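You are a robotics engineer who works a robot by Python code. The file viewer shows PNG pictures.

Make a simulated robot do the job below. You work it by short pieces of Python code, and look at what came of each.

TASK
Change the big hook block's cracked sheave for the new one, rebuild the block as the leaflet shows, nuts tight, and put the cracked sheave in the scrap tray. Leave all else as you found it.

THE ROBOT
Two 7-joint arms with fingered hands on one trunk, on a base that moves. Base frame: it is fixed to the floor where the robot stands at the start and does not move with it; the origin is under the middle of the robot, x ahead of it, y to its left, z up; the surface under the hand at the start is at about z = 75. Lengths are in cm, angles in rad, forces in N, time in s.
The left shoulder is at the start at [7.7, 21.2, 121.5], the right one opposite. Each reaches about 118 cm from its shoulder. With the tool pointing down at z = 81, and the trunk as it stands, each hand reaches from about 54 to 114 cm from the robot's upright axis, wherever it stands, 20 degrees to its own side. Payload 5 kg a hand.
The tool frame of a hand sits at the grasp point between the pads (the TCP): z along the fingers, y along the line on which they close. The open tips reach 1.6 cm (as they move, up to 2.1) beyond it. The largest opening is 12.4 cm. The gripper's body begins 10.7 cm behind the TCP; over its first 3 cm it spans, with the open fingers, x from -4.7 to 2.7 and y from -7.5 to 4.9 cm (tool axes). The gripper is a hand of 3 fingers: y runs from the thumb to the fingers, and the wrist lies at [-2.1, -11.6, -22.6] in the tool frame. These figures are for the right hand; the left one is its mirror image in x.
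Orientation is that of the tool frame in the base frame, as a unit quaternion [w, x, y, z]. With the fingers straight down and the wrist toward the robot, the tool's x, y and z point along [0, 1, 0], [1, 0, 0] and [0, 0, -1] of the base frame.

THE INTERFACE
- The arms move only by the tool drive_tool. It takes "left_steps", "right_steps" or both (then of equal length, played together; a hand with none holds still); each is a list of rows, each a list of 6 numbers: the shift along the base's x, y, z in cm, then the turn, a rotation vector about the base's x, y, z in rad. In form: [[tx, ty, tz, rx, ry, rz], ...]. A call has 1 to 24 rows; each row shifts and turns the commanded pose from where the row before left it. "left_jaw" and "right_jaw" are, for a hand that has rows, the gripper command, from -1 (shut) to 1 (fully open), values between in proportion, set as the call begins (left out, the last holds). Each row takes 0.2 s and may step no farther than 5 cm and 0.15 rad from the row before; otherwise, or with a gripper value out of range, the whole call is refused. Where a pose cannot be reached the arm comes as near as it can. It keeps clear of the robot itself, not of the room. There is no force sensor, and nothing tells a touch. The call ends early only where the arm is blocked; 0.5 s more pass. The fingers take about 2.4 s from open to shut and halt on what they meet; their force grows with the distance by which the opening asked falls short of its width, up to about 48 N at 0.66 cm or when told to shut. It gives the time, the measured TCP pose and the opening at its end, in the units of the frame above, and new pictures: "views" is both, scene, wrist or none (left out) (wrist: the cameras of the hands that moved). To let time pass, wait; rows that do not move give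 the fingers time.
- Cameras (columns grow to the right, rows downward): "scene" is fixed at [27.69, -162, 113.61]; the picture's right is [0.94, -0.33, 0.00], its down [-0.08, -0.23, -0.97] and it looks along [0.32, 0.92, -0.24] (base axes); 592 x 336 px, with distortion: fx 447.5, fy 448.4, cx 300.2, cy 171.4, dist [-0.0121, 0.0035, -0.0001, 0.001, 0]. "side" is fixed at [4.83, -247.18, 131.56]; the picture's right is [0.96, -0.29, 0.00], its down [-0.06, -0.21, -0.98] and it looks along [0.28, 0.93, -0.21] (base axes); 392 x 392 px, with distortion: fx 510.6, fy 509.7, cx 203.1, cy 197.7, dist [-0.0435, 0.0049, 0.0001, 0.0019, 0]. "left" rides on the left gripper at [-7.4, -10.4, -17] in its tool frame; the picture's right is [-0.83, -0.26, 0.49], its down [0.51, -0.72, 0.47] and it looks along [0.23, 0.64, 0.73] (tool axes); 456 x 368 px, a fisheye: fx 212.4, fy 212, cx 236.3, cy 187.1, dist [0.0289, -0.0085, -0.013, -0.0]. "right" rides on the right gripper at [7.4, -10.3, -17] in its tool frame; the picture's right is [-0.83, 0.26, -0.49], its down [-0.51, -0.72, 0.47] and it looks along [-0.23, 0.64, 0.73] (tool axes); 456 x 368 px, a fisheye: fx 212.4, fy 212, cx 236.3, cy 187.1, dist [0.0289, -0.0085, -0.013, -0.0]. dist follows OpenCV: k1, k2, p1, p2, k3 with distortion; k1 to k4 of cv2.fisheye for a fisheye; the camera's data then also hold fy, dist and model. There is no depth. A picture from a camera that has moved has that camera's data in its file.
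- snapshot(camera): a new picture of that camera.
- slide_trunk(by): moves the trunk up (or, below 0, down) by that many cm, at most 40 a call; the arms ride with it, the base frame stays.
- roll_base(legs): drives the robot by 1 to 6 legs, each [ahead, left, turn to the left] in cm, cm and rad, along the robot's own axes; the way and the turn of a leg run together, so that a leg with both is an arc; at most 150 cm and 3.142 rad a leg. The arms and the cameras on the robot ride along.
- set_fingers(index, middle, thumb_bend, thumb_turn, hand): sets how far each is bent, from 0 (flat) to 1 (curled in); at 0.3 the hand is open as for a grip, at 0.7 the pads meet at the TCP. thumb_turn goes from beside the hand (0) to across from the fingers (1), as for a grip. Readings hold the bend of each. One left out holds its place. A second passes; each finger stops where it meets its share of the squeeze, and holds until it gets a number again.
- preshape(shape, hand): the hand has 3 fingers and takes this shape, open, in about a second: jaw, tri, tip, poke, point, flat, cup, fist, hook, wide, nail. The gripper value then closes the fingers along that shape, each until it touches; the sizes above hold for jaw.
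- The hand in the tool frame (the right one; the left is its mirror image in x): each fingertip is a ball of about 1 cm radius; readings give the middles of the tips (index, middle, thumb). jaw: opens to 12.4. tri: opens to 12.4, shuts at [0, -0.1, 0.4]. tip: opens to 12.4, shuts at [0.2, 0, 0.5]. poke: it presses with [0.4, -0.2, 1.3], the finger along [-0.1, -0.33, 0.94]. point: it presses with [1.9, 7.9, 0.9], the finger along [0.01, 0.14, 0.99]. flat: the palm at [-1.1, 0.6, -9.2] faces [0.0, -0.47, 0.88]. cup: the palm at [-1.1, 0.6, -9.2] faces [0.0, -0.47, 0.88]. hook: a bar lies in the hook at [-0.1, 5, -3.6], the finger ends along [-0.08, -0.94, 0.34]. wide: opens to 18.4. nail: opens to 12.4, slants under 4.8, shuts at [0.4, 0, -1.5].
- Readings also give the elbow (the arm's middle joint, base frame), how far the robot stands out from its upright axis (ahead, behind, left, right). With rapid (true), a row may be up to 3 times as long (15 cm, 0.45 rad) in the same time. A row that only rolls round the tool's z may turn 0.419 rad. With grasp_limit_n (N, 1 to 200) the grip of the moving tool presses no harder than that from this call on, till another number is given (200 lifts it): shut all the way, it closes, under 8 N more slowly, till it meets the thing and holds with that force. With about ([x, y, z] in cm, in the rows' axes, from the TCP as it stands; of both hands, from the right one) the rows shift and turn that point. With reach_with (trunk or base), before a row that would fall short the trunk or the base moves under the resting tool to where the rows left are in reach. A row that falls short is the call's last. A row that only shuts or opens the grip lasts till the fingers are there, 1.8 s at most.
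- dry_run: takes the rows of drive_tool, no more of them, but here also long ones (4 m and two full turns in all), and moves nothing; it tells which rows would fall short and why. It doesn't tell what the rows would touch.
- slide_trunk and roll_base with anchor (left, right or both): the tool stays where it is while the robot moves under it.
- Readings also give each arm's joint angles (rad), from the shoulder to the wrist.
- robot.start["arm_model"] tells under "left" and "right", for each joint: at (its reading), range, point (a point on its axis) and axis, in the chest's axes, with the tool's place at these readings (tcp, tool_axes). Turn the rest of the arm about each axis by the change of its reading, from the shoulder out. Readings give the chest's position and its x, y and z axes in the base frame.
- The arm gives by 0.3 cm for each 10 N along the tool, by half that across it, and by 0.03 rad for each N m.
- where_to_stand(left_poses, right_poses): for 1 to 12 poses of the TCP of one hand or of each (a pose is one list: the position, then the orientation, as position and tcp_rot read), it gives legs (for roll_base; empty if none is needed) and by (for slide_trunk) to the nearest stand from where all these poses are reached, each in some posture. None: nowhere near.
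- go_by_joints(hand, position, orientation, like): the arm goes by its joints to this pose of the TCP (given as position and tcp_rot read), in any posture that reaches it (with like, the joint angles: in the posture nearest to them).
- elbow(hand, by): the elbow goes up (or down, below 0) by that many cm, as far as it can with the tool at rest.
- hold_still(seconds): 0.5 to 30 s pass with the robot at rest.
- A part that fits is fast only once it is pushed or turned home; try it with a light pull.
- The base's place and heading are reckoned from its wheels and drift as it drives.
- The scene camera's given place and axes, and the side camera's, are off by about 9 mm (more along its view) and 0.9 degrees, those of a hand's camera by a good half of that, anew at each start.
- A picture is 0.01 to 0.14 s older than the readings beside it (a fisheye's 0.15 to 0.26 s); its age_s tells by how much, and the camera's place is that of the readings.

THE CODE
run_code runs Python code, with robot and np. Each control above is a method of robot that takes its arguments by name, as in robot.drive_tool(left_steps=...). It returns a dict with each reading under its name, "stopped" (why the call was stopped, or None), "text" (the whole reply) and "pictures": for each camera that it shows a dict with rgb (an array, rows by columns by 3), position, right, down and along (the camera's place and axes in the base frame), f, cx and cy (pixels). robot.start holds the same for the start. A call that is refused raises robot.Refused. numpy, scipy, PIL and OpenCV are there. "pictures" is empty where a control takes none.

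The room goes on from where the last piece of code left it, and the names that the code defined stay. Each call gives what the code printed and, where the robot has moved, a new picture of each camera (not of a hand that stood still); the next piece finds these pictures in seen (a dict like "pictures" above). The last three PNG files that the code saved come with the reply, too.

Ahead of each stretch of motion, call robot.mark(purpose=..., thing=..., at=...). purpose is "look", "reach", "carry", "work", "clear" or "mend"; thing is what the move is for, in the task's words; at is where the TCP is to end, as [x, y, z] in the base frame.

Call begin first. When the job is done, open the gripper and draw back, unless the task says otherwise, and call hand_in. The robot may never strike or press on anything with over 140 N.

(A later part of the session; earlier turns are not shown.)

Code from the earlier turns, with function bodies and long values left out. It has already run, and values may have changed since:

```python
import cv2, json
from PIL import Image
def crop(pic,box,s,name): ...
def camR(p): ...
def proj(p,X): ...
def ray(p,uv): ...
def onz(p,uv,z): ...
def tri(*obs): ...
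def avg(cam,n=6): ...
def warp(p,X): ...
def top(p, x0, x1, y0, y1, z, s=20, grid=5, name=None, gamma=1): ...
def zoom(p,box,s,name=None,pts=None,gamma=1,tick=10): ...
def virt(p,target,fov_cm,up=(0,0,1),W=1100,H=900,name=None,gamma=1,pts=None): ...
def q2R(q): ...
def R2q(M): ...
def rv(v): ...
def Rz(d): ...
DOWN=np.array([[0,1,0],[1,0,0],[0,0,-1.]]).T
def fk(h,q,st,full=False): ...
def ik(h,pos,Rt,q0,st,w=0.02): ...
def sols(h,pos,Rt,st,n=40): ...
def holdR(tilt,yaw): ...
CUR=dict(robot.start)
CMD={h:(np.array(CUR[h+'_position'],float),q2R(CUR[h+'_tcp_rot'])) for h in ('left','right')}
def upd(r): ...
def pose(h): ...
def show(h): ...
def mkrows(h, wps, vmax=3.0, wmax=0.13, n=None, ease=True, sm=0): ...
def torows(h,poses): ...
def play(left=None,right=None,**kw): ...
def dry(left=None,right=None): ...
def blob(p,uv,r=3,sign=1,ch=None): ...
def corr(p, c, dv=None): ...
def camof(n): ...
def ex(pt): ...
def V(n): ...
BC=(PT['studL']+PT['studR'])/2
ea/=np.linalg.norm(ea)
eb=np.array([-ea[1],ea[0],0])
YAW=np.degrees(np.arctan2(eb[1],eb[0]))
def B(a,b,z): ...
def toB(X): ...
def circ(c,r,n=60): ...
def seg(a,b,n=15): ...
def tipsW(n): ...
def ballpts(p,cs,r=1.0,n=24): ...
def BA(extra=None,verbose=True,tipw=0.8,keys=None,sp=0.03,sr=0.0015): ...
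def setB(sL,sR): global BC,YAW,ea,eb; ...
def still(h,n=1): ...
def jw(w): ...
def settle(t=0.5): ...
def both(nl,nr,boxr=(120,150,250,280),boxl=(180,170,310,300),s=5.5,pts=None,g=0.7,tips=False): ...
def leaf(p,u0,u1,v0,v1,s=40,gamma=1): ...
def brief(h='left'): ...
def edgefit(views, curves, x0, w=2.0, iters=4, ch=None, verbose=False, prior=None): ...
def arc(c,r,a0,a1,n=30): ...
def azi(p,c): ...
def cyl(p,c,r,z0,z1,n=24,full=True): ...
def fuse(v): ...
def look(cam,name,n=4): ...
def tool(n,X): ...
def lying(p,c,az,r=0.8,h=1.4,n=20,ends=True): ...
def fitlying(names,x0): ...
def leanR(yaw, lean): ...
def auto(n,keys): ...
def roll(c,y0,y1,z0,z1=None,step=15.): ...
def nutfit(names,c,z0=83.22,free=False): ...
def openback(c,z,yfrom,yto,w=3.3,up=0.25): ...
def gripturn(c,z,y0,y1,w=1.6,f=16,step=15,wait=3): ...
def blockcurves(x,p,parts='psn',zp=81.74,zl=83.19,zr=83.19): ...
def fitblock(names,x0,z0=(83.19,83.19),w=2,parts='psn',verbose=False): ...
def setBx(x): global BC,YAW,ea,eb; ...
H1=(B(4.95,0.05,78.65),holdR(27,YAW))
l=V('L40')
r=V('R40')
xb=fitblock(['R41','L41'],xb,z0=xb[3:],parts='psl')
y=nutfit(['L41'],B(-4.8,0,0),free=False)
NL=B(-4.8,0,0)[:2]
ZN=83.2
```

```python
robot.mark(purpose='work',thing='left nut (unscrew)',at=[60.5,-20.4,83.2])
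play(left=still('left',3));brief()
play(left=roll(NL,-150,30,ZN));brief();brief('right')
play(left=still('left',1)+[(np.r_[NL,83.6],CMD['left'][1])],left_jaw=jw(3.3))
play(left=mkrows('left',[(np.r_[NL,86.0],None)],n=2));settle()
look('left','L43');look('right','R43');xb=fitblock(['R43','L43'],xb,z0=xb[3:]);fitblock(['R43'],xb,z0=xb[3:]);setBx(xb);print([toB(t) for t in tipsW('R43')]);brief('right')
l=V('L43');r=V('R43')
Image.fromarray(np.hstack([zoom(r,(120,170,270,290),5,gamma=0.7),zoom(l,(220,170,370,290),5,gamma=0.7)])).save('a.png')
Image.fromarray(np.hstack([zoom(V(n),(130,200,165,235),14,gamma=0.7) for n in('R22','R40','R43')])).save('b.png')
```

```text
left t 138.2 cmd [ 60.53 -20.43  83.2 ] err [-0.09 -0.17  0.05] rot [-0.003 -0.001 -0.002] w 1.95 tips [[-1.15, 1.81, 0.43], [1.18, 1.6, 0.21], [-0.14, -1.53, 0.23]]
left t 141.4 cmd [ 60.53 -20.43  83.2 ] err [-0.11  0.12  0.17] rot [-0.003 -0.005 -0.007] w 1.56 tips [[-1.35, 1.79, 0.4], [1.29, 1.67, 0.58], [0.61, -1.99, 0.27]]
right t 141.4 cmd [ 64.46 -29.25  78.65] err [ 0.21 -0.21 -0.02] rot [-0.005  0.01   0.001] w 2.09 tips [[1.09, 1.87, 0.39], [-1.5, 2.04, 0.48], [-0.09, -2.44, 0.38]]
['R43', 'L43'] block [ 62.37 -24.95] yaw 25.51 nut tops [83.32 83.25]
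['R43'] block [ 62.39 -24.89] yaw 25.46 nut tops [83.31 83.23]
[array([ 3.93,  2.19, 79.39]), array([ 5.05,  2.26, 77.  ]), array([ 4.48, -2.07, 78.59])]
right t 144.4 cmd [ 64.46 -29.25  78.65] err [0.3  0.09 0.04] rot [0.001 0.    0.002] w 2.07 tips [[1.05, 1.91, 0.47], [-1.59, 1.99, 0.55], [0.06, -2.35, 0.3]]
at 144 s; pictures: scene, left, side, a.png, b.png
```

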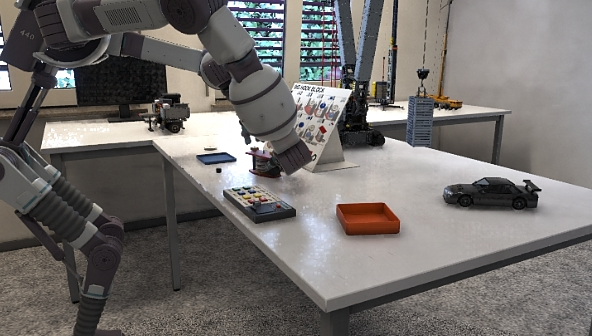

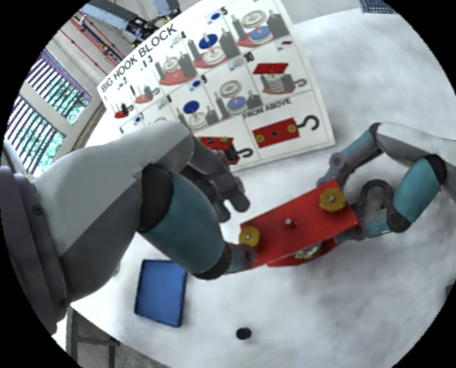

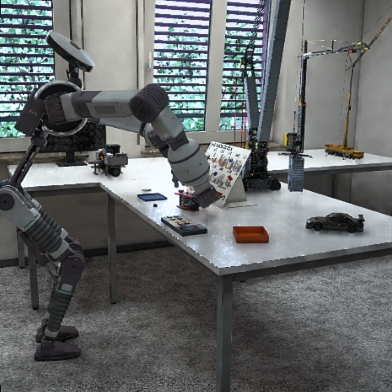

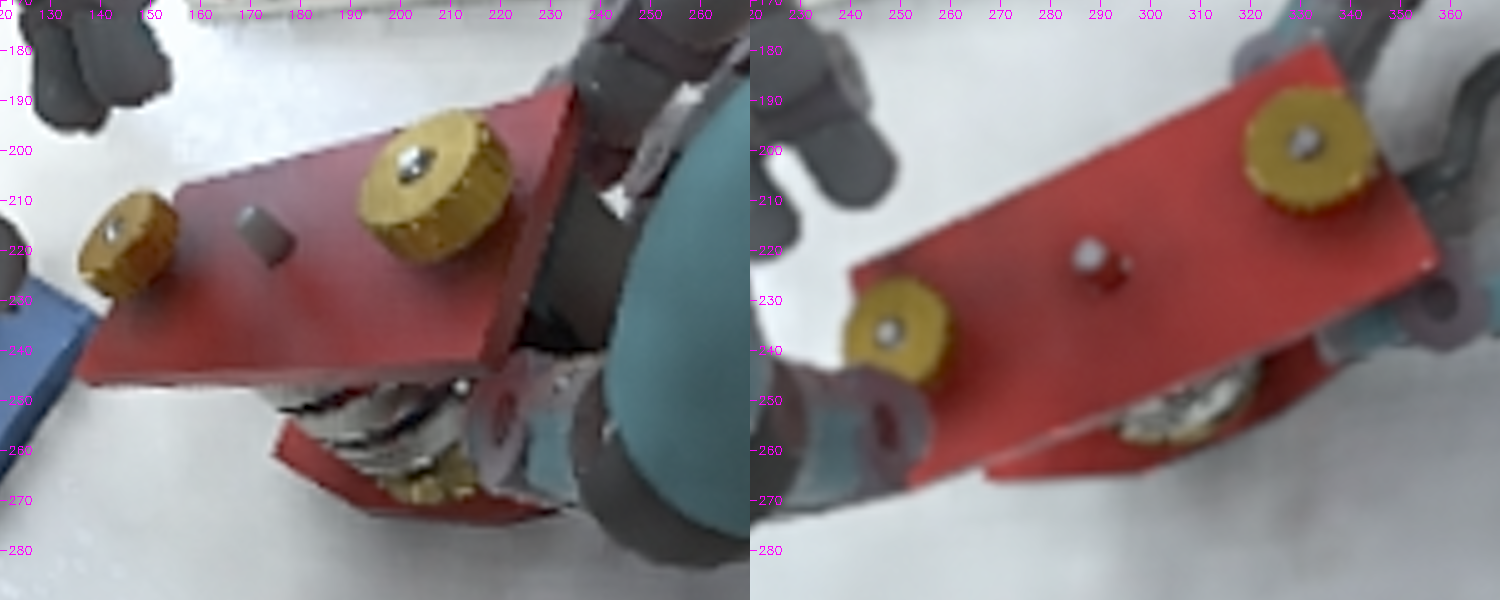

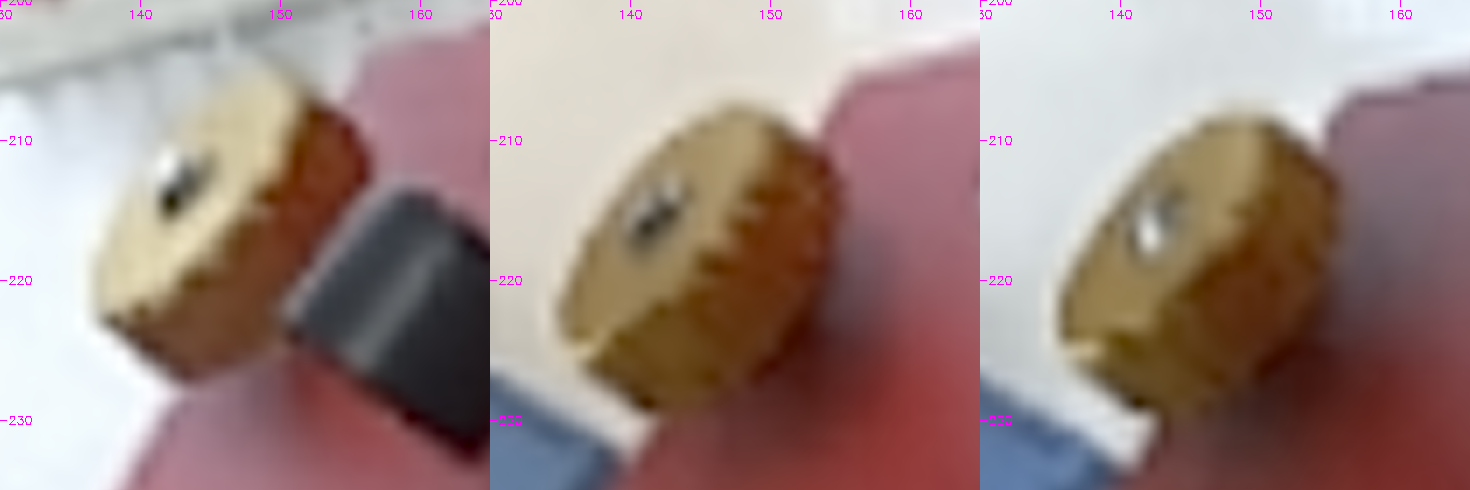

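```python
for n in('R3','R4','R7','R11','R17','R18','R22','R31','R34'):
    fitblock([n],[64.1,-25.7,np.radians(8.3)])
for n in('R39','R40','R41','R43'): fitblock([n],xb)
ims=[]
for n,c in(('L31',[63.42,-21]),('L34',[63.49,-21]),('L41',[60.55,-20.43]),('L33b',[63.5,-21]),('L39',[60.3,-20.4]),('L43',[60.3,-20.6])):
    ims.append(top(V(n),c[0]-2,c[0]+2,c[1]-2,c[1]+2,83.2,s=110,grid=0,gamma=0.7))
Image.fromarray(np.vstack([np.hstack([i[:436,:436] for i in ims[:3]]),np.hstack([i[:436,:436] for i in ims[3:]])])).save('a.png')
```

```text
['R3'] block [ 64.09 -25.71] yaw 9.27 nut tops [83.23 83.15]
['R4'] block [ 63.97 -25.83] yaw 9.37 nut tops [83.21 83.14]
['R7'] block [ 64.13 -25.9 ] yaw 8.59 nut tops [83.14 83.11]
['R11'] block [ 64.11 -25.61] yaw 7.61 nut tops [83.2  83.14]
['R17'] block [ 64.1  -25.69] yaw 8.27 nut tops [83.16 83.16]
['R18'] block [ 64.11 -25.66] yaw 8.09 nut tops [83.15 83.15]
['R22'] block [ 64.09 -25.61] yaw 8.10 nut tops [83.18 83.17]
['R31'] block [ 64.06 -25.61] yaw 9.23 nut tops [83.2  83.14]
['R34'] block [ 64.19 -25.78] yaw 7.75 nut tops [83.16 83.13]
['R39'] block [ 62.34 -24.76] yaw 24.78 nut tops [83.24 83.18]
['R40'] block [ 62.19 -24.88] yaw 25.29 nut tops [83.26 83.22]
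['R41'] block [ 62.47 -24.82] yaw 24.03 nut tops [83.22 83.17]
['R43'] block [ 62.39 -24.9 ] yaw 25.46 nut tops [83.3  83.23]
at 144 s; pictures: a.png
```

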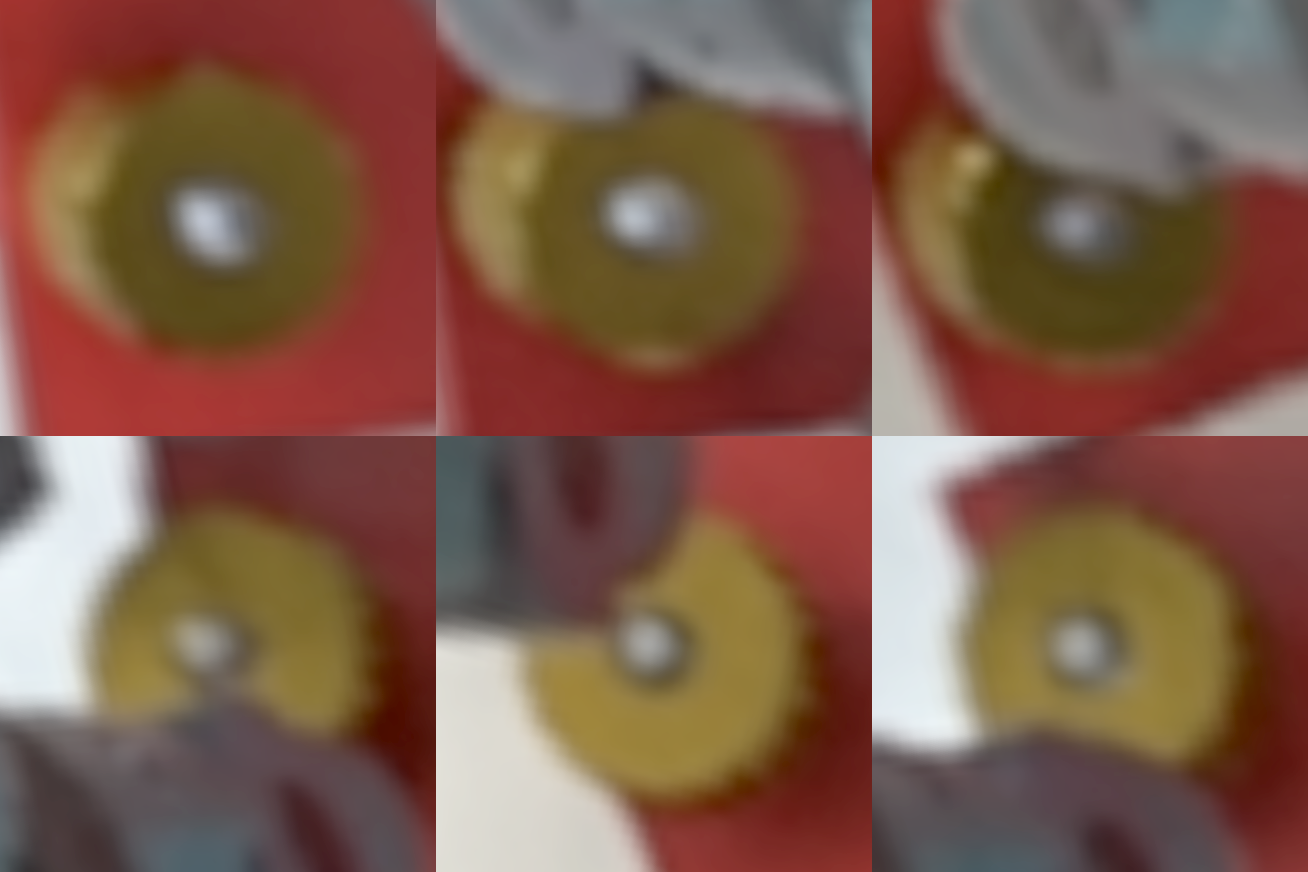

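```python
def knurl(n,x,a,zt,span=75):
    p=V(n);e_b=np.array([np.cos(x[2]),np.sin(x[2]),0]);e_a=np.array([e_b[1],-e_b[0],0]);c=np.array([x[0],x[1],0])+a*e_a
    q=edgefit([p],lambda q,p:cyl(p,q,1.28,zt-0.92,zt),c[:2],w=1.5)
    t=np.radians(np.arange(-200,-70,0.5))+x[2]
    zz=np.linspace(zt+0.2,zt-1.0,48)
    X=np.stack([q[0]+1.28*np.cos(t)[None]+0*zz[:,None],q[1]+1.28*np.sin(t)[None]+0*zz[:,None],zz[:,None]+0*t[None]],-1)
    g=warp(p,X).astype(np.float32)[...,:2].mean(2);g=g/cv2.GaussianBlur(g,(0,0),sigmaX=14,sigmaY=1.0)-1
    return g
rows=[]
for n,x0 in [(k,[64.1,-25.7,np.radians(8.3)]) for k in('R3','R7','R17','R22','R31')]+[(k,xb) for k in('R39','R40','R41','R43')]:
    x=edgefit([V(n)],lambda x,p:blockcurves(x,p,zl=x[3],zr=x[4]),list(x0[:3])+[83.2,83.17],iters=5)
    gl=knurl(n,x,-4.8,x[3]);gr=knurl(n,x,4.8,x[4]);t=np.radians(np.arange(-200,-70,0.5))
    out=[]
    for g in(gl,gr):
        s=g[6:36].mean(0)*np.hanning(len(t));out.append({k:(round(abs((s*np.exp(1j*k*t)).sum()),1),int(np.degrees(np.angle((s*np.exp(1j*k*t)).sum())))) for k in(20,24,28,32)})
    print(n,out)
    im=np.clip(128+np.hstack([gl,np.zeros((48,10)),gr])*500,0,255).astype(np.uint8);im=cv2.resize(im,None,fx=2.4,fy=2);cv2.putText(im,n,(0,14),0,0.5,255,1);rows.append(im)
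Image.fromarray(np.vstack(rows)).save('a.png')
```

```text
R3 [{20: (np.float64(3.4), -43), 24: (np.float64(1.0), 144), 28: (np.float64(1.2), -96), 32: (np.float64(1.0), 135)}, {20: (np.float64(1.3), 149), 24: (np.float64(2.0), -3), 28: (np.float64(2.3), -176), 32: (np.float64(2.1), -23)}]
R7 [{20: (np.float64(1.0), -171), 24: (np.float64(3.2), 22), 28: (np.float64(2.8), -92), 32: (np.float64(0.8), 124)}, {20: (np.float64(1.0), -43), 24: (np.float64(0.3), -93), 28: (np.float64(1.2), -170), 32: (np.float64(0.4), 25)}]
R17 [{20: (np.float64(3.8), -74), 24: (np.float64(1.3), 167), 28: (np.float64(0.1), 37), 32: (np.float64(0.2), 17)}, {20: (np.float64(1.5), -18), 24: (np.float64(0.8), 91), 28: (np.float64(1.8), -131), 32: (np.float64(0.3), 10)}]
R22 [{20: (np.float64(1.0), -7), 24: (np.float64(0.6), 143), 28: (np.float64(0.3), -27), 32: (np.float64(0.5), -29)}, {20: (np.float64(1.3), -27), 24: (np.float64(1.8), 145), 28: (np.float64(0.9), -25), 32: (np.float64(1.3), -123)}]
R31 [{20: (np.float64(1.9), -108), 24: (np.float64(1.7), 79), 28: (np.float64(1.7), -134), 32: (np.float64(0.7), 56)}, {20: (np.float64(1.2), -162), 24: (np.float64(2.0), 5), 28: (np.float64(1.1), -157), 32: (np.float64(1.1), 131)}]
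R39 [{20: (np.float64(4.2), 170), 24: (np.float64(1.6), -64), 28: (np.float64(1.5), 85), 32: (np.float64(0.9), -42)}, {20: (np.float64(0.9), 36), 24: (np.float64(0.8), -86), 28: (np.float64(0.7), 48), 32: (np.float64(1.1), -165)}]
R40 [{20: (np.float64(1.4), 76), 24: (np.float64(1.3), -30), 28: (np.float64(0.8), -65), 32: (np.float64(0.2), 100)}, {20: (np.float64(3.4), -30), 24: (np.float64(2.3), 88), 28: (np.float64(0.3), 83), 32: (np.float64(1.2), 158)}]
R41 [{20: (np.float64(1.7), 111), 24: (np.float64(0.6), -31), 28: (np.float64(0.4), 13), 32: (np.float64(0.4), 23)}, {20: (np.float64(3.0), -57), 24: (np.float64(2.6), 98), 28: (np.float64(0.6), -166), 32: (np.float64(0.2), 45)}]
R43 [{20: (np.float64(1.3), -148), 24: (np.float64(0.7), -22), 28: (np.float64(0.4), 172), 32: (np.float64(0.3), 120)}, {20: (np.float64(3.3), -36), 24: (np.float64(1.0), 126), 28: (np.float64(0.6), 77), 32: (np.float64(0.1), 140)}]
at 144 s; pictures: a.png
```

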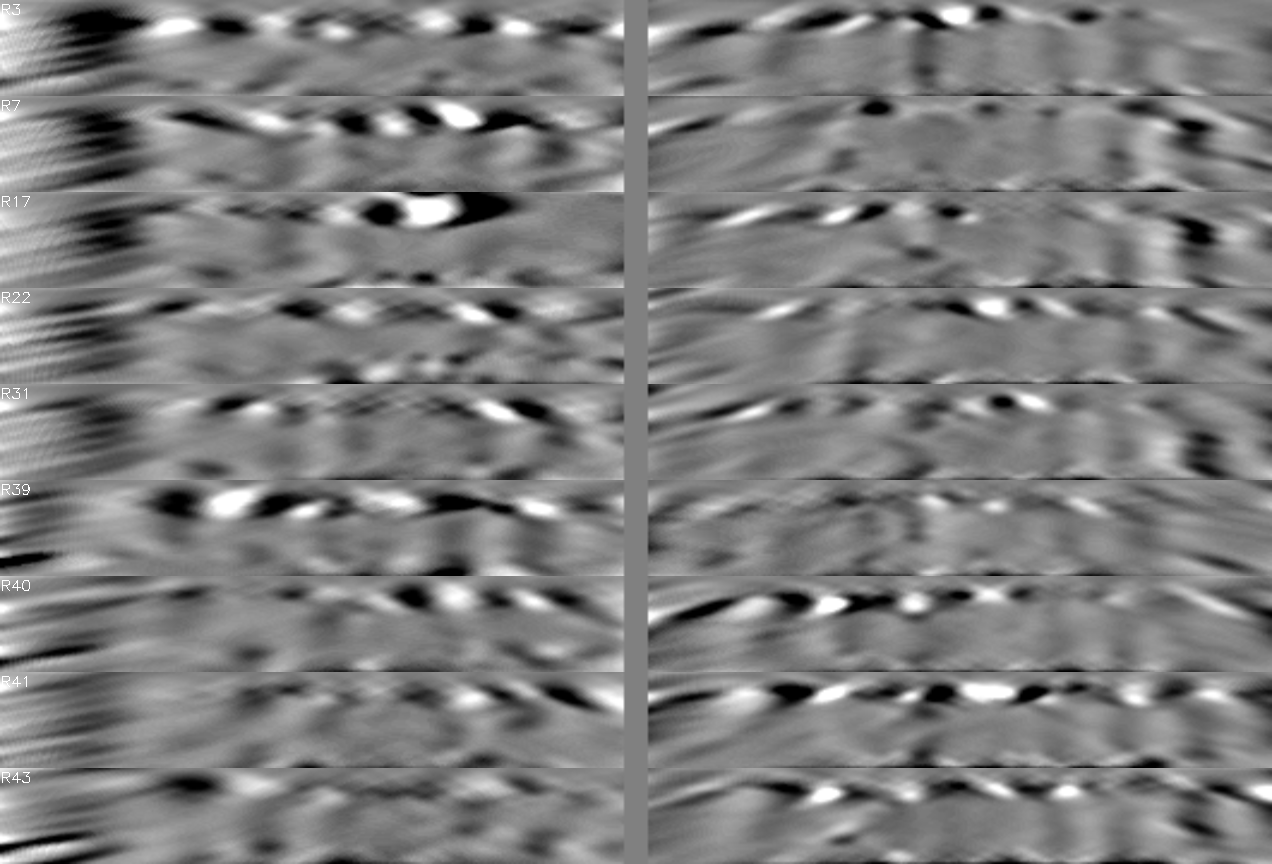

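```python
NL=B(-4.8,0,0)[:2];print(NL)
robot.mark(purpose='work',thing='left nut (unscrew)',at=[float(NL[0]),float(NL[1]),83.2])
play(left=roll(NL,30,-150,86.0,step=21)[:]) if np.linalg.norm(CMD['left'][0][:2]-NL)<1e-6 else play(left=[(np.r_[NL,86.0],Rz(24)@DOWN)]+roll(NL,24,-150,86.0,step=21))
ZN=83.1
play(left=mkrows('left',[(np.r_[NL,ZN],None)],n=3));brief()
play(left=still('left'),left_jaw=jw(0.9),grasp_limit_n=34);brief();settle();brief();settle();brief();print(CUR['left_bend'])
both('L44','R44',boxr=(110,180,200,260),boxl=(205,190,285,270),s=8,g=0.6);print(tipsW('L44').round(2))
```

```text
[ 60.30487574 -20.61283264]
left t 148.2 cmd [ 60.3  -20.61  83.1 ] err [-0.01  0.04  0.24] rot [-0.002  0.004  0.002] w 3.37 tips [[-1.33, 2.47, 0.48], [1.32, 2.61, 0.42], [-0.08, -2.75, 0.37]]
left t 149.2 cmd [ 60.3  -20.61  83.1 ] err [0.01 0.08 0.24] rot [-0.    -0.004  0.004] w 2.9 tips [[-1.21, 2.3, 0.36], [1.27, 2.17, 0.42], [0.0, -2.28, 0.28]]
left t 149.7 cmd [ 60.3  -20.61  83.1 ] err [0.01 0.07 0.24] rot [-0.    -0.004  0.004] w 2.9 tips [[-1.21, 2.3, 0.36], [1.27, 2.17, 0.42], [0.0, -2.28, 0.28]]
left t 150.2 cmd [ 60.3  -20.61  83.1 ] err [0.01 0.07 0.24] rot [-0.    -0.004  0.004] w 2.9 tips [[-1.21, 2.3, 0.36], [1.27, 2.17, 0.42], [0.0, -2.28, 0.28]]
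[0.62, 0.63, 0.61, 1.0]
[[ 57.72 -20.66  82.98]
 [ 59.08 -22.74  82.93]
 [ 62.29 -19.4   83.09]]
at 150 s; pictures: scene, left, side, a.png
```

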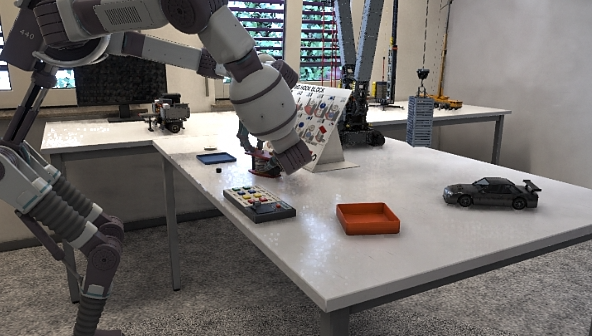

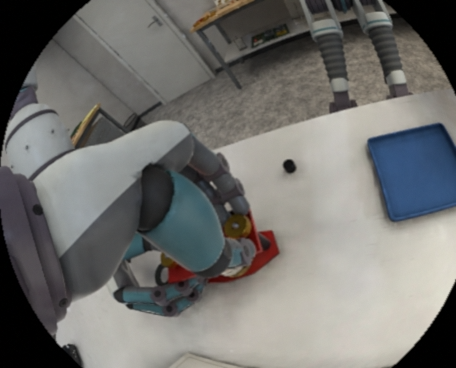

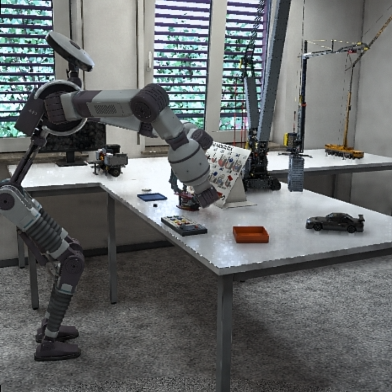

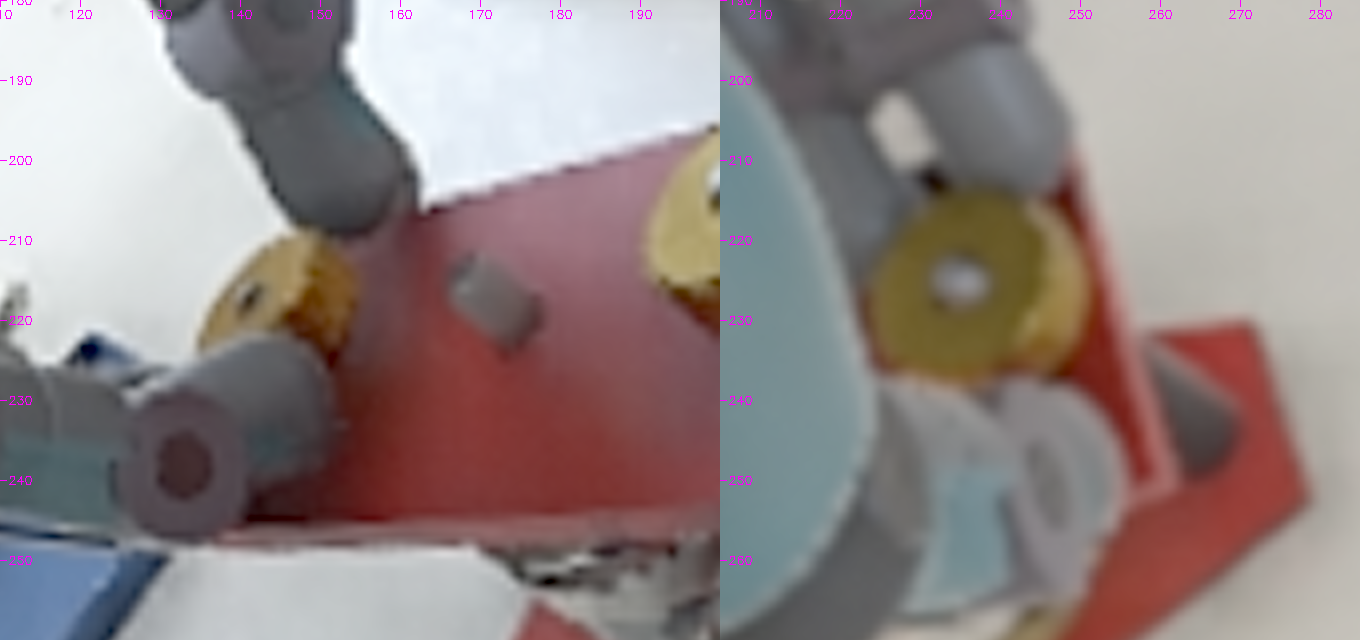

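```python
play(left=[(np.r_[NL,83.47],CMD['left'][1])]*3,left_jaw=jw(0.9),grasp_limit_n=34);brief();print(CUR['left_bend'])
both('L45','R45',boxr=(110,180,200,260),boxl=(205,190,285,270),s=8,g=0.6);print(tipsW('L45').round(2))
```

```text
left t 151.3 cmd [ 60.3  -20.61  83.47] err [ 0.12 -0.03  0.15] rot [0.    0.    0.003] w 2.55 tips [[-1.26, 2.17, 0.44], [1.3, 1.96, 0.42], [0.04, -1.92, 0.17]]
[0.63, 0.64, 0.62, 1.0]
[[ 57.92 -20.64  83.16]
 [ 59.39 -22.75  83.18]
 [ 62.11 -19.72  83.44]]
at 151 s; pictures: scene, left, side, a.png
```

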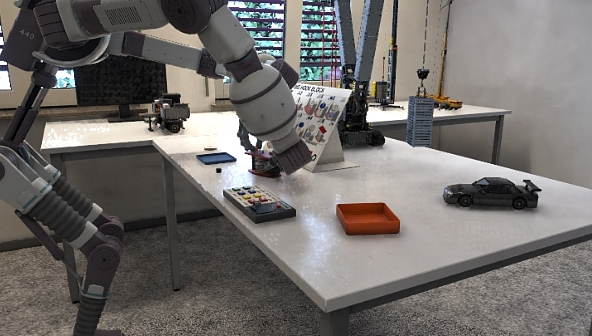

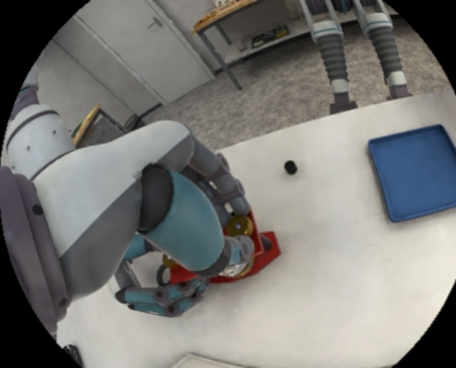

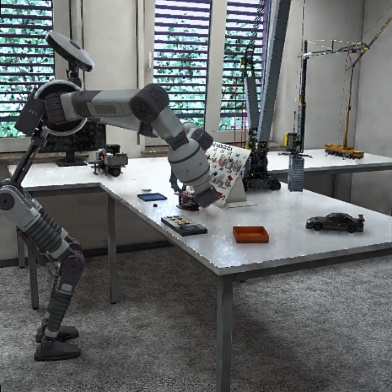

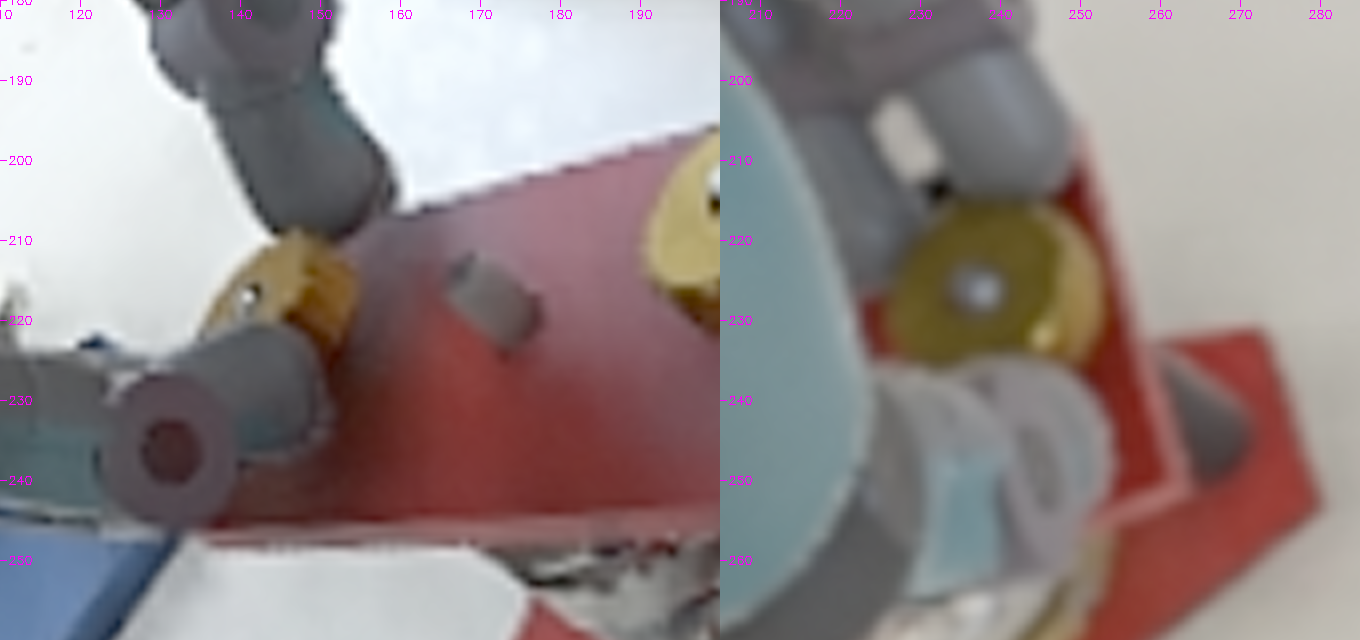

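```python
play(left=[(np.r_[NL,83.3],CMD['left'][1])]*2);brief()
play(left=still('left',2),left_jaw=-1,grasp_limit_n=30);brief();print(CUR['left_bend'])
settle();brief();print(CUR['left_bend'])
both('L46','R46',boxr=(110,180,200,260),boxl=(205,190,285,270),s=8,g=0.6);print(tipsW('L46').round(2))
```

```text
left t 152.2 cmd [ 60.3  -20.61  83.3 ] err [0.18 0.01 0.25] rot [-0.003 -0.001  0.003] w 2.05 tips [[-1.19, 2.0, 0.42], [1.21, 1.65, 0.43], [0.0, -1.86, 0.29]]
left t 153.1 cmd [ 60.3  -20.61  83.3 ] err [0.19 0.01 0.22] rot [-0.001 -0.002  0.003] w 1.91 tips [[-1.32, 1.99, 0.43], [1.28, 1.72, 0.45], [-0.01, -1.67, 0.29]]
[0.64, 0.66, 0.65, 1.0]
left t 153.6 cmd [ 60.3  -20.61  83.3 ] err [ 0.2  -0.01  0.22] rot [-0.003 -0.001  0.003] w 1.84 tips [[-1.32, 1.99, 0.43], [1.2, 1.61, 0.35], [-0.01, -1.67, 0.29]]
[0.64, 0.67, 0.65, 1.0]
[[ 58.08 -20.48  83.11]
 [ 59.67 -22.47  83.19]
 [ 61.9  -19.78  83.25]]
at 154 s; pictures: scene, left, side, a.png
```

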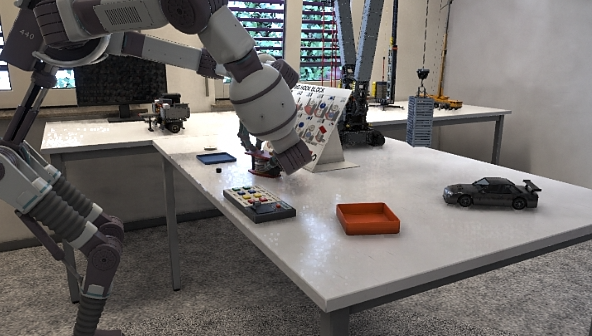

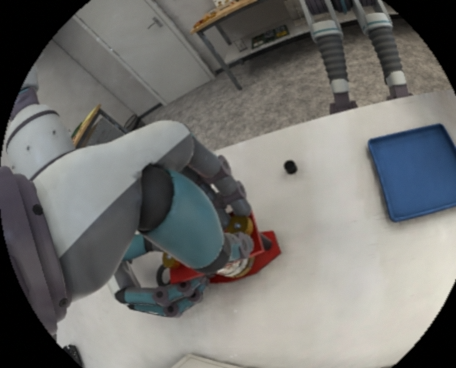

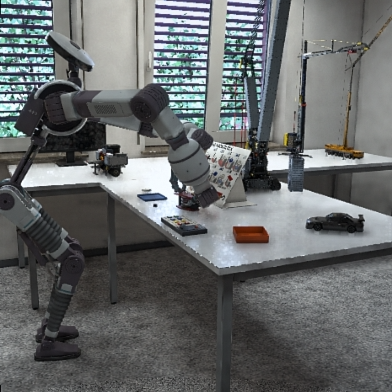

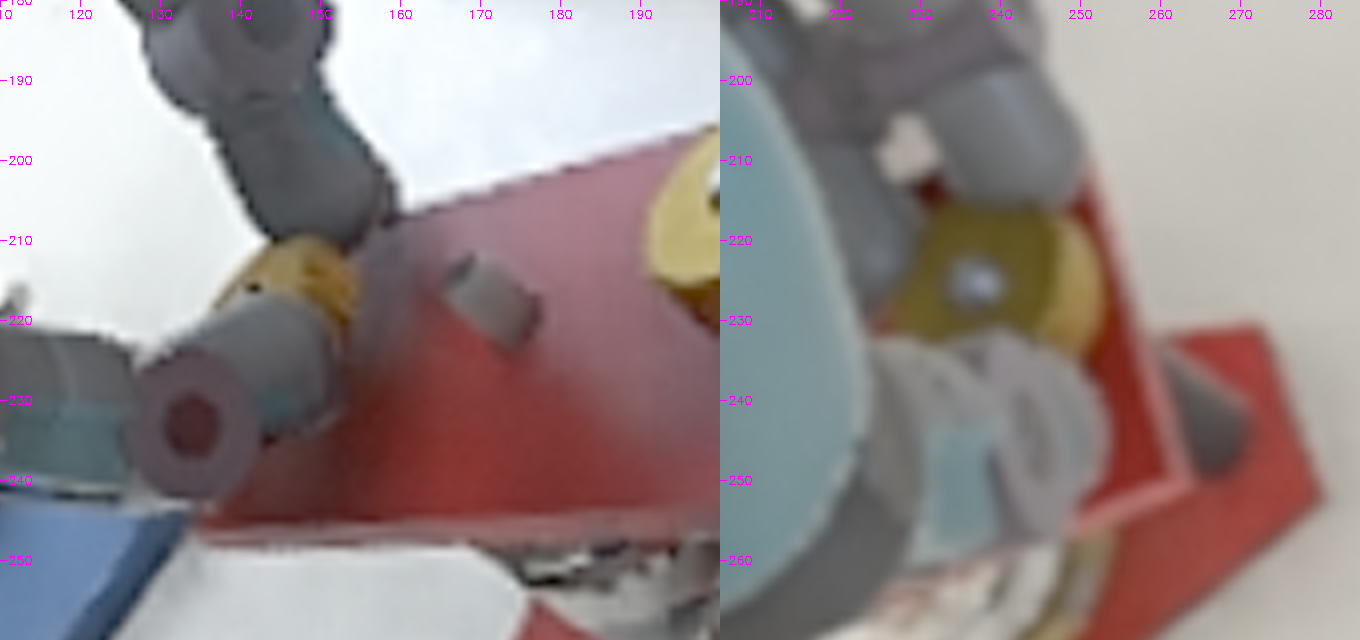

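```python
c=NL+np.array([0.1,0])
play(left=[(np.r_[c,83.05],CMD['left'][1])]+roll(c,-150,-60,83.05));brief();brief('right')
look('left','L47');look('right','R47');print(tipsW('L47').round(2))
play(left=roll(c,-60,30,83.05));brief();brief('right')
both('L48','R48',boxr=(110,180,200,260),boxl=(205,190,285,270),s=8,g=0.6);print(tipsW('L48').round(2))
```

```text
left t 155.6 cmd [ 60.4  -20.61  83.05] err [-0.32  0.08  0.23] rot [-0.007  0.002 -0.006] w 1.81 tips [[-1.24, 1.89, 0.39], [1.31, 1.41, 0.34], [-0.01, -1.67, 0.29]]
right t 155.6 cmd [ 64.46 -29.25  78.65] err [ 0.2  -0.1  -0.06] rot [-0.001 -0.002  0.002] w 1.99 tips [[0.8, 1.91, 0.5], [-1.55, 1.98, 0.57], [0.09, -2.38, 0.37]]
[[ 60.   -22.78  82.94]
 [ 61.97 -21.1   82.97]
 [ 59.3  -19.08  83.01]]
left t 157.5 cmd [ 60.4  -20.61  83.05] err [-0.26 -0.12  0.29] rot [-0.005 -0.004 -0.   ] w 1.85 tips [[-1.19, 2.04, 0.45], [1.27, 1.53, 0.32], [0.14, -1.62, 0.21]]
right t 157.5 cmd [ 64.46 -29.25  78.65] err [0.14 0.02 0.18] rot [ 0.004 -0.008 -0.003] w 2.04 tips [[0.52, 2.01, 0.53], [-1.55, 1.98, 0.57], [-0.01, -2.34, 0.31]]
[[ 62.55 -20.72  82.87]
 [ 60.87 -18.85  82.98]
 [ 58.71 -21.4   83.1 ]]
at 157 s; pictures: scene, left, side, a.png
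```

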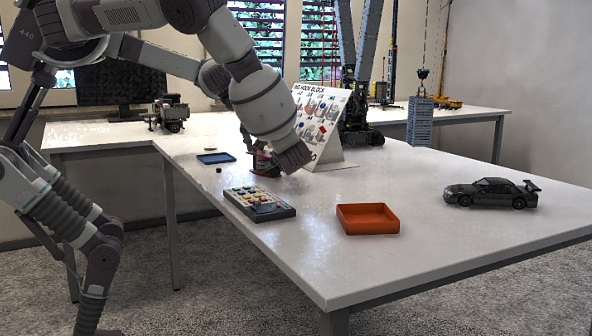

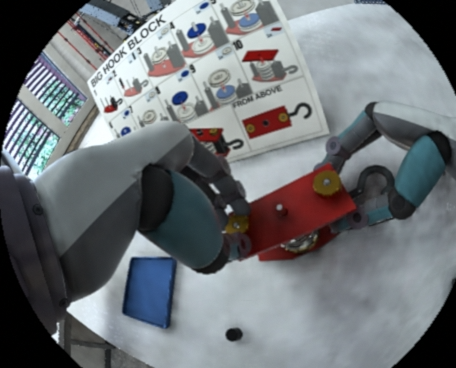

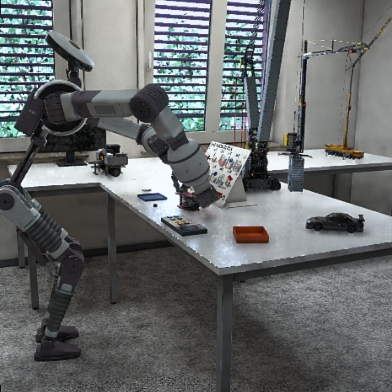

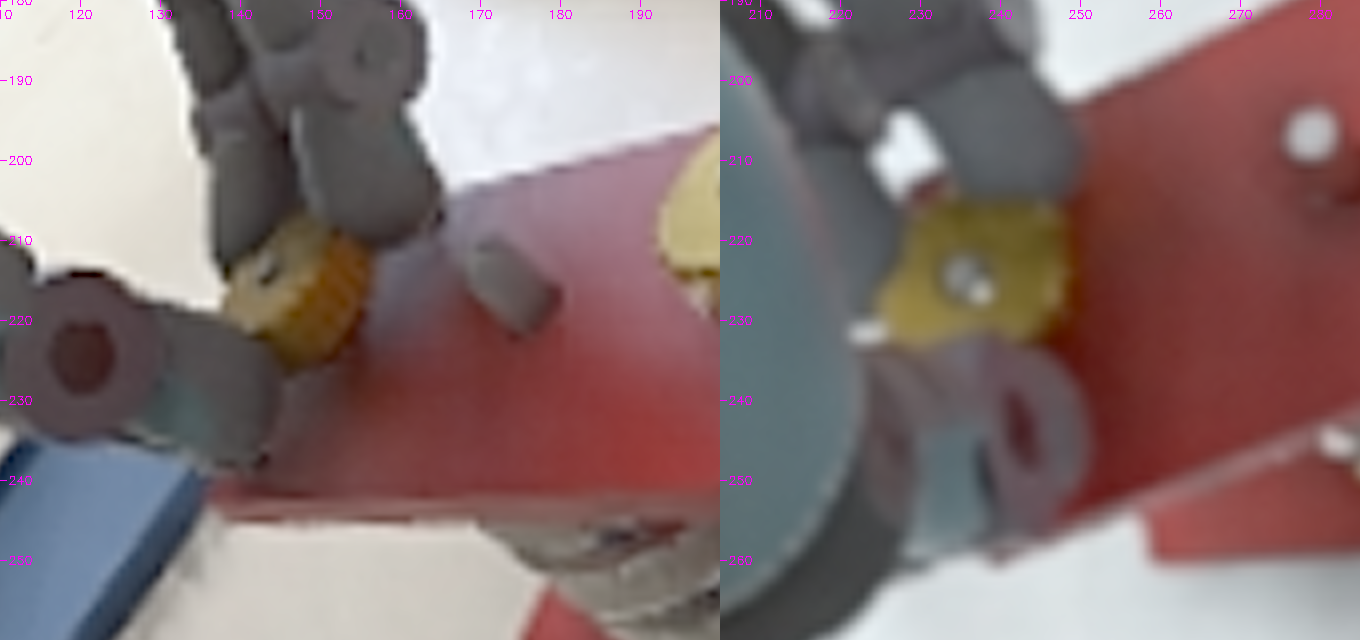

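```python
import inspect
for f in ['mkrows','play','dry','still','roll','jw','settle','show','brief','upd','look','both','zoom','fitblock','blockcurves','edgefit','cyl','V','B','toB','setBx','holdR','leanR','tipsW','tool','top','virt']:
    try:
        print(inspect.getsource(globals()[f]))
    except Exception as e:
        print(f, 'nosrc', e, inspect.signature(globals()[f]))
```

```text
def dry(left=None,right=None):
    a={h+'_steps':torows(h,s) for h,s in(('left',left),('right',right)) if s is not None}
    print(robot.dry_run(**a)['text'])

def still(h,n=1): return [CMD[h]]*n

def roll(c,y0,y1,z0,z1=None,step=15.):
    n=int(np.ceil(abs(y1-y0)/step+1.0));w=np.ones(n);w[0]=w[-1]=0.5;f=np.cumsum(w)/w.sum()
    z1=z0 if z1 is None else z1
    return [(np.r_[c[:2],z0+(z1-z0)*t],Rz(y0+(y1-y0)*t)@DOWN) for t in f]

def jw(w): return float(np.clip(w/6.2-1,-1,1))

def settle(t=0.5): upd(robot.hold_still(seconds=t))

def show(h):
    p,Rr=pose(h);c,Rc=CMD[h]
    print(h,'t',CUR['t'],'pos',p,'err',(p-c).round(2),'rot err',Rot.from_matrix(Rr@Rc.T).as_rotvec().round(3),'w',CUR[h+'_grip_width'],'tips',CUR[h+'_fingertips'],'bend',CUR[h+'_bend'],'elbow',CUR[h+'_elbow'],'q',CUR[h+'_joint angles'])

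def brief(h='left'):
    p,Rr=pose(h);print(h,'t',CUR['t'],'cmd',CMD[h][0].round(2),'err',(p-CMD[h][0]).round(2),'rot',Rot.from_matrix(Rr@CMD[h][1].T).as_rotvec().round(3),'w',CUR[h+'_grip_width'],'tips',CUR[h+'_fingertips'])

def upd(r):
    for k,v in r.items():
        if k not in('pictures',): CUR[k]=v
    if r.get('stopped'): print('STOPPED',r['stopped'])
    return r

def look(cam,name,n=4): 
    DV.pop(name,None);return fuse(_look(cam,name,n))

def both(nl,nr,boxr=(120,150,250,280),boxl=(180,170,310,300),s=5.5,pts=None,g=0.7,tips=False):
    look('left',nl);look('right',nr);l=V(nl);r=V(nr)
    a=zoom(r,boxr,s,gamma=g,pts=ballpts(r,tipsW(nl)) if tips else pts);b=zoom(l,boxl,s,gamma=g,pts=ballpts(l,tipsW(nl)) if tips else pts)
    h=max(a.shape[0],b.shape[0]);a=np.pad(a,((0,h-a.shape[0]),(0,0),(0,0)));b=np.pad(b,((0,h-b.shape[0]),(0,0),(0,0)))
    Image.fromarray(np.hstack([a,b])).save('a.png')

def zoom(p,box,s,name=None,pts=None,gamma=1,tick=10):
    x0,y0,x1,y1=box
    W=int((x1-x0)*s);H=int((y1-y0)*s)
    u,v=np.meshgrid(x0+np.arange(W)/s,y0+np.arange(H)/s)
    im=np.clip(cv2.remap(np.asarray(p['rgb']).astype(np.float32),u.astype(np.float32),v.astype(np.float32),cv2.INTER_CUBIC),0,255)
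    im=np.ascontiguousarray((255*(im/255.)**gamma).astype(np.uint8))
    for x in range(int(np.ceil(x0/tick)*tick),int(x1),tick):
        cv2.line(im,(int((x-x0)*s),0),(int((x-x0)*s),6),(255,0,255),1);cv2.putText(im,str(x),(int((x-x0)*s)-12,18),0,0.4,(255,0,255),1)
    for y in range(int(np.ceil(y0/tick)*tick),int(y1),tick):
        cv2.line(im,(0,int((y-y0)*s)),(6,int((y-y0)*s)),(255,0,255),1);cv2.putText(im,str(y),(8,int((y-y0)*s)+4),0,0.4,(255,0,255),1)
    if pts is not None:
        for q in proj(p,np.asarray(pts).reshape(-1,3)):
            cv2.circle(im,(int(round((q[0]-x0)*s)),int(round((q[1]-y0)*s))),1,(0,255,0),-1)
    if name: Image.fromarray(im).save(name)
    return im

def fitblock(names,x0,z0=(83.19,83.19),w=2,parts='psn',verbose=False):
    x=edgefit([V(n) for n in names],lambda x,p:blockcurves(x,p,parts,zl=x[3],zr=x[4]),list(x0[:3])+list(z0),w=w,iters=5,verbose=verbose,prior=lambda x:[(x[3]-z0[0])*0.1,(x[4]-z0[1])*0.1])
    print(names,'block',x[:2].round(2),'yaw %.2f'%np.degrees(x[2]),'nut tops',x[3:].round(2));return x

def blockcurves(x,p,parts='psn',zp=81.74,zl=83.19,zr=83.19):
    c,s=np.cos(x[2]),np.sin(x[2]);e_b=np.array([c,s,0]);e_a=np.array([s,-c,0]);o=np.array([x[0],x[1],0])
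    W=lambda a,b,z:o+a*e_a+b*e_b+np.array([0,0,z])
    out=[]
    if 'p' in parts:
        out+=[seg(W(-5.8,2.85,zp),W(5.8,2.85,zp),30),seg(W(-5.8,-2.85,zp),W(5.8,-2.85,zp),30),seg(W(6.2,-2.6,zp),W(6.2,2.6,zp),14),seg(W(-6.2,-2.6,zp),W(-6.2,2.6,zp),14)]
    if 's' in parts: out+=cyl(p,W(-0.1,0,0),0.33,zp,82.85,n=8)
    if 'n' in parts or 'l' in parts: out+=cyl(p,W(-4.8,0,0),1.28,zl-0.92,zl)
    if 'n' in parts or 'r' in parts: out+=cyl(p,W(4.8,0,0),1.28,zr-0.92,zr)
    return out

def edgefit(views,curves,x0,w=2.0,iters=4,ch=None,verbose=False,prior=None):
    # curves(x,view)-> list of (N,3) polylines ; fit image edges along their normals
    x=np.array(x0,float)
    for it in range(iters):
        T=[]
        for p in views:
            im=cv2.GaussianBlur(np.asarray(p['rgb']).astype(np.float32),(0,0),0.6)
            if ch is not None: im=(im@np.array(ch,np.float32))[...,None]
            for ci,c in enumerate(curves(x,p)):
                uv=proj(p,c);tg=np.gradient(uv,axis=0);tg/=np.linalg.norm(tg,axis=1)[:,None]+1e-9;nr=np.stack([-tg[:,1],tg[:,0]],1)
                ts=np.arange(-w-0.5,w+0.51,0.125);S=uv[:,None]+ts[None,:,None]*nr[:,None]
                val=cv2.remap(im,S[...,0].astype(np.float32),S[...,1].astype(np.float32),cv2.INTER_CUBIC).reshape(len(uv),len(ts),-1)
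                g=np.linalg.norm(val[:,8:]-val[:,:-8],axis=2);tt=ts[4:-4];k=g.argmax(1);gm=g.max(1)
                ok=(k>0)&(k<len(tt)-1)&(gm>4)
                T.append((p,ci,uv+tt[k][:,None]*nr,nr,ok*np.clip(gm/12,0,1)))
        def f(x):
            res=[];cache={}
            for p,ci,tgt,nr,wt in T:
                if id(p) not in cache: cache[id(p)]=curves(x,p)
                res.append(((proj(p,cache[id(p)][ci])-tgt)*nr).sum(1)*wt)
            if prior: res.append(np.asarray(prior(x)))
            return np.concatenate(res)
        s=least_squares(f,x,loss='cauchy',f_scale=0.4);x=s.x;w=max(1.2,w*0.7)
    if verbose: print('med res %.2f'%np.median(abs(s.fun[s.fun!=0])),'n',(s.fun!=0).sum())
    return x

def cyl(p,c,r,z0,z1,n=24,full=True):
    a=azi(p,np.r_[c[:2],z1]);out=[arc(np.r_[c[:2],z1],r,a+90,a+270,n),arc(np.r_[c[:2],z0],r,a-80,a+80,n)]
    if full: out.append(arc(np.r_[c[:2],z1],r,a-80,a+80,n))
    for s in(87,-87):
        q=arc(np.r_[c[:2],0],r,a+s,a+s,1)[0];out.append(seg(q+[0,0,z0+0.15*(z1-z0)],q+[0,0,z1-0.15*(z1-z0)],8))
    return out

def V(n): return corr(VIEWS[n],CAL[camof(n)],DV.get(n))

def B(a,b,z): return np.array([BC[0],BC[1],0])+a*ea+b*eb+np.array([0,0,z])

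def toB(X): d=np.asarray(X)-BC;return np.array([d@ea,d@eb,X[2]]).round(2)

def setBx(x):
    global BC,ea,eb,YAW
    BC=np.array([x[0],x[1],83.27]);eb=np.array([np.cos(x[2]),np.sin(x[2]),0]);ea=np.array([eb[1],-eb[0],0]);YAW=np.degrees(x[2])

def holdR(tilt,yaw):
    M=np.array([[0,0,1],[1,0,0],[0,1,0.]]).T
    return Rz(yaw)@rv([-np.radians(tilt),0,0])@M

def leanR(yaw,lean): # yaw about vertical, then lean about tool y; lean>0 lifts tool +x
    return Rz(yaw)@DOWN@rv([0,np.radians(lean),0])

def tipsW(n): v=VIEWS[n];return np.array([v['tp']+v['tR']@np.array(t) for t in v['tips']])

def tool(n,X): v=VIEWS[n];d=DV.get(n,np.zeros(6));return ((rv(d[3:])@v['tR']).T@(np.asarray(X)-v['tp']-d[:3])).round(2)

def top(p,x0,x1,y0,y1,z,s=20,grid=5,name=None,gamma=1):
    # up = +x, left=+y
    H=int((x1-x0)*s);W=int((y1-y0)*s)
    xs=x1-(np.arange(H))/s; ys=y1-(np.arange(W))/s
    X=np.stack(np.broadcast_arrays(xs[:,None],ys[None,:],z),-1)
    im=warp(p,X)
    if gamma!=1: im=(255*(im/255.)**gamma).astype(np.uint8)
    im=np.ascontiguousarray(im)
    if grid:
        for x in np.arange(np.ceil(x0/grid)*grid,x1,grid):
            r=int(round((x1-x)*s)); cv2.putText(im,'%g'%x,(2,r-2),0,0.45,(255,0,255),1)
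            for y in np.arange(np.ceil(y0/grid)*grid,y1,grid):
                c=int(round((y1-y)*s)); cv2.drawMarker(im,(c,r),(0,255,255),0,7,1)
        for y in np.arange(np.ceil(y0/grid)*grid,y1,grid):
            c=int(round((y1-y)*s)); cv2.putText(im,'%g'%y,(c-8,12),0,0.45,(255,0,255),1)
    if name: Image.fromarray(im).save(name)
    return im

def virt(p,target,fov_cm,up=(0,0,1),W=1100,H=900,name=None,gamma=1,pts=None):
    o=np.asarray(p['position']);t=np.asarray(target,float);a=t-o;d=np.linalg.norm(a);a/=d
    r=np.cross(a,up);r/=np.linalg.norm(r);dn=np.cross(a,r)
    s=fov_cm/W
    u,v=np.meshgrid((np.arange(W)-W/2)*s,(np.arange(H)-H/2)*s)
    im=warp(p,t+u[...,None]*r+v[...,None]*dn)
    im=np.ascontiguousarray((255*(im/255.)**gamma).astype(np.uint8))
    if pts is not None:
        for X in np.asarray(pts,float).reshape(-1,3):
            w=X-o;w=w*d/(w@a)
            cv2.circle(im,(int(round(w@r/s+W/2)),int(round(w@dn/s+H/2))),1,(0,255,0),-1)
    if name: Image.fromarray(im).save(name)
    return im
at 157 s; pictures: none, as the robot has not moved
```

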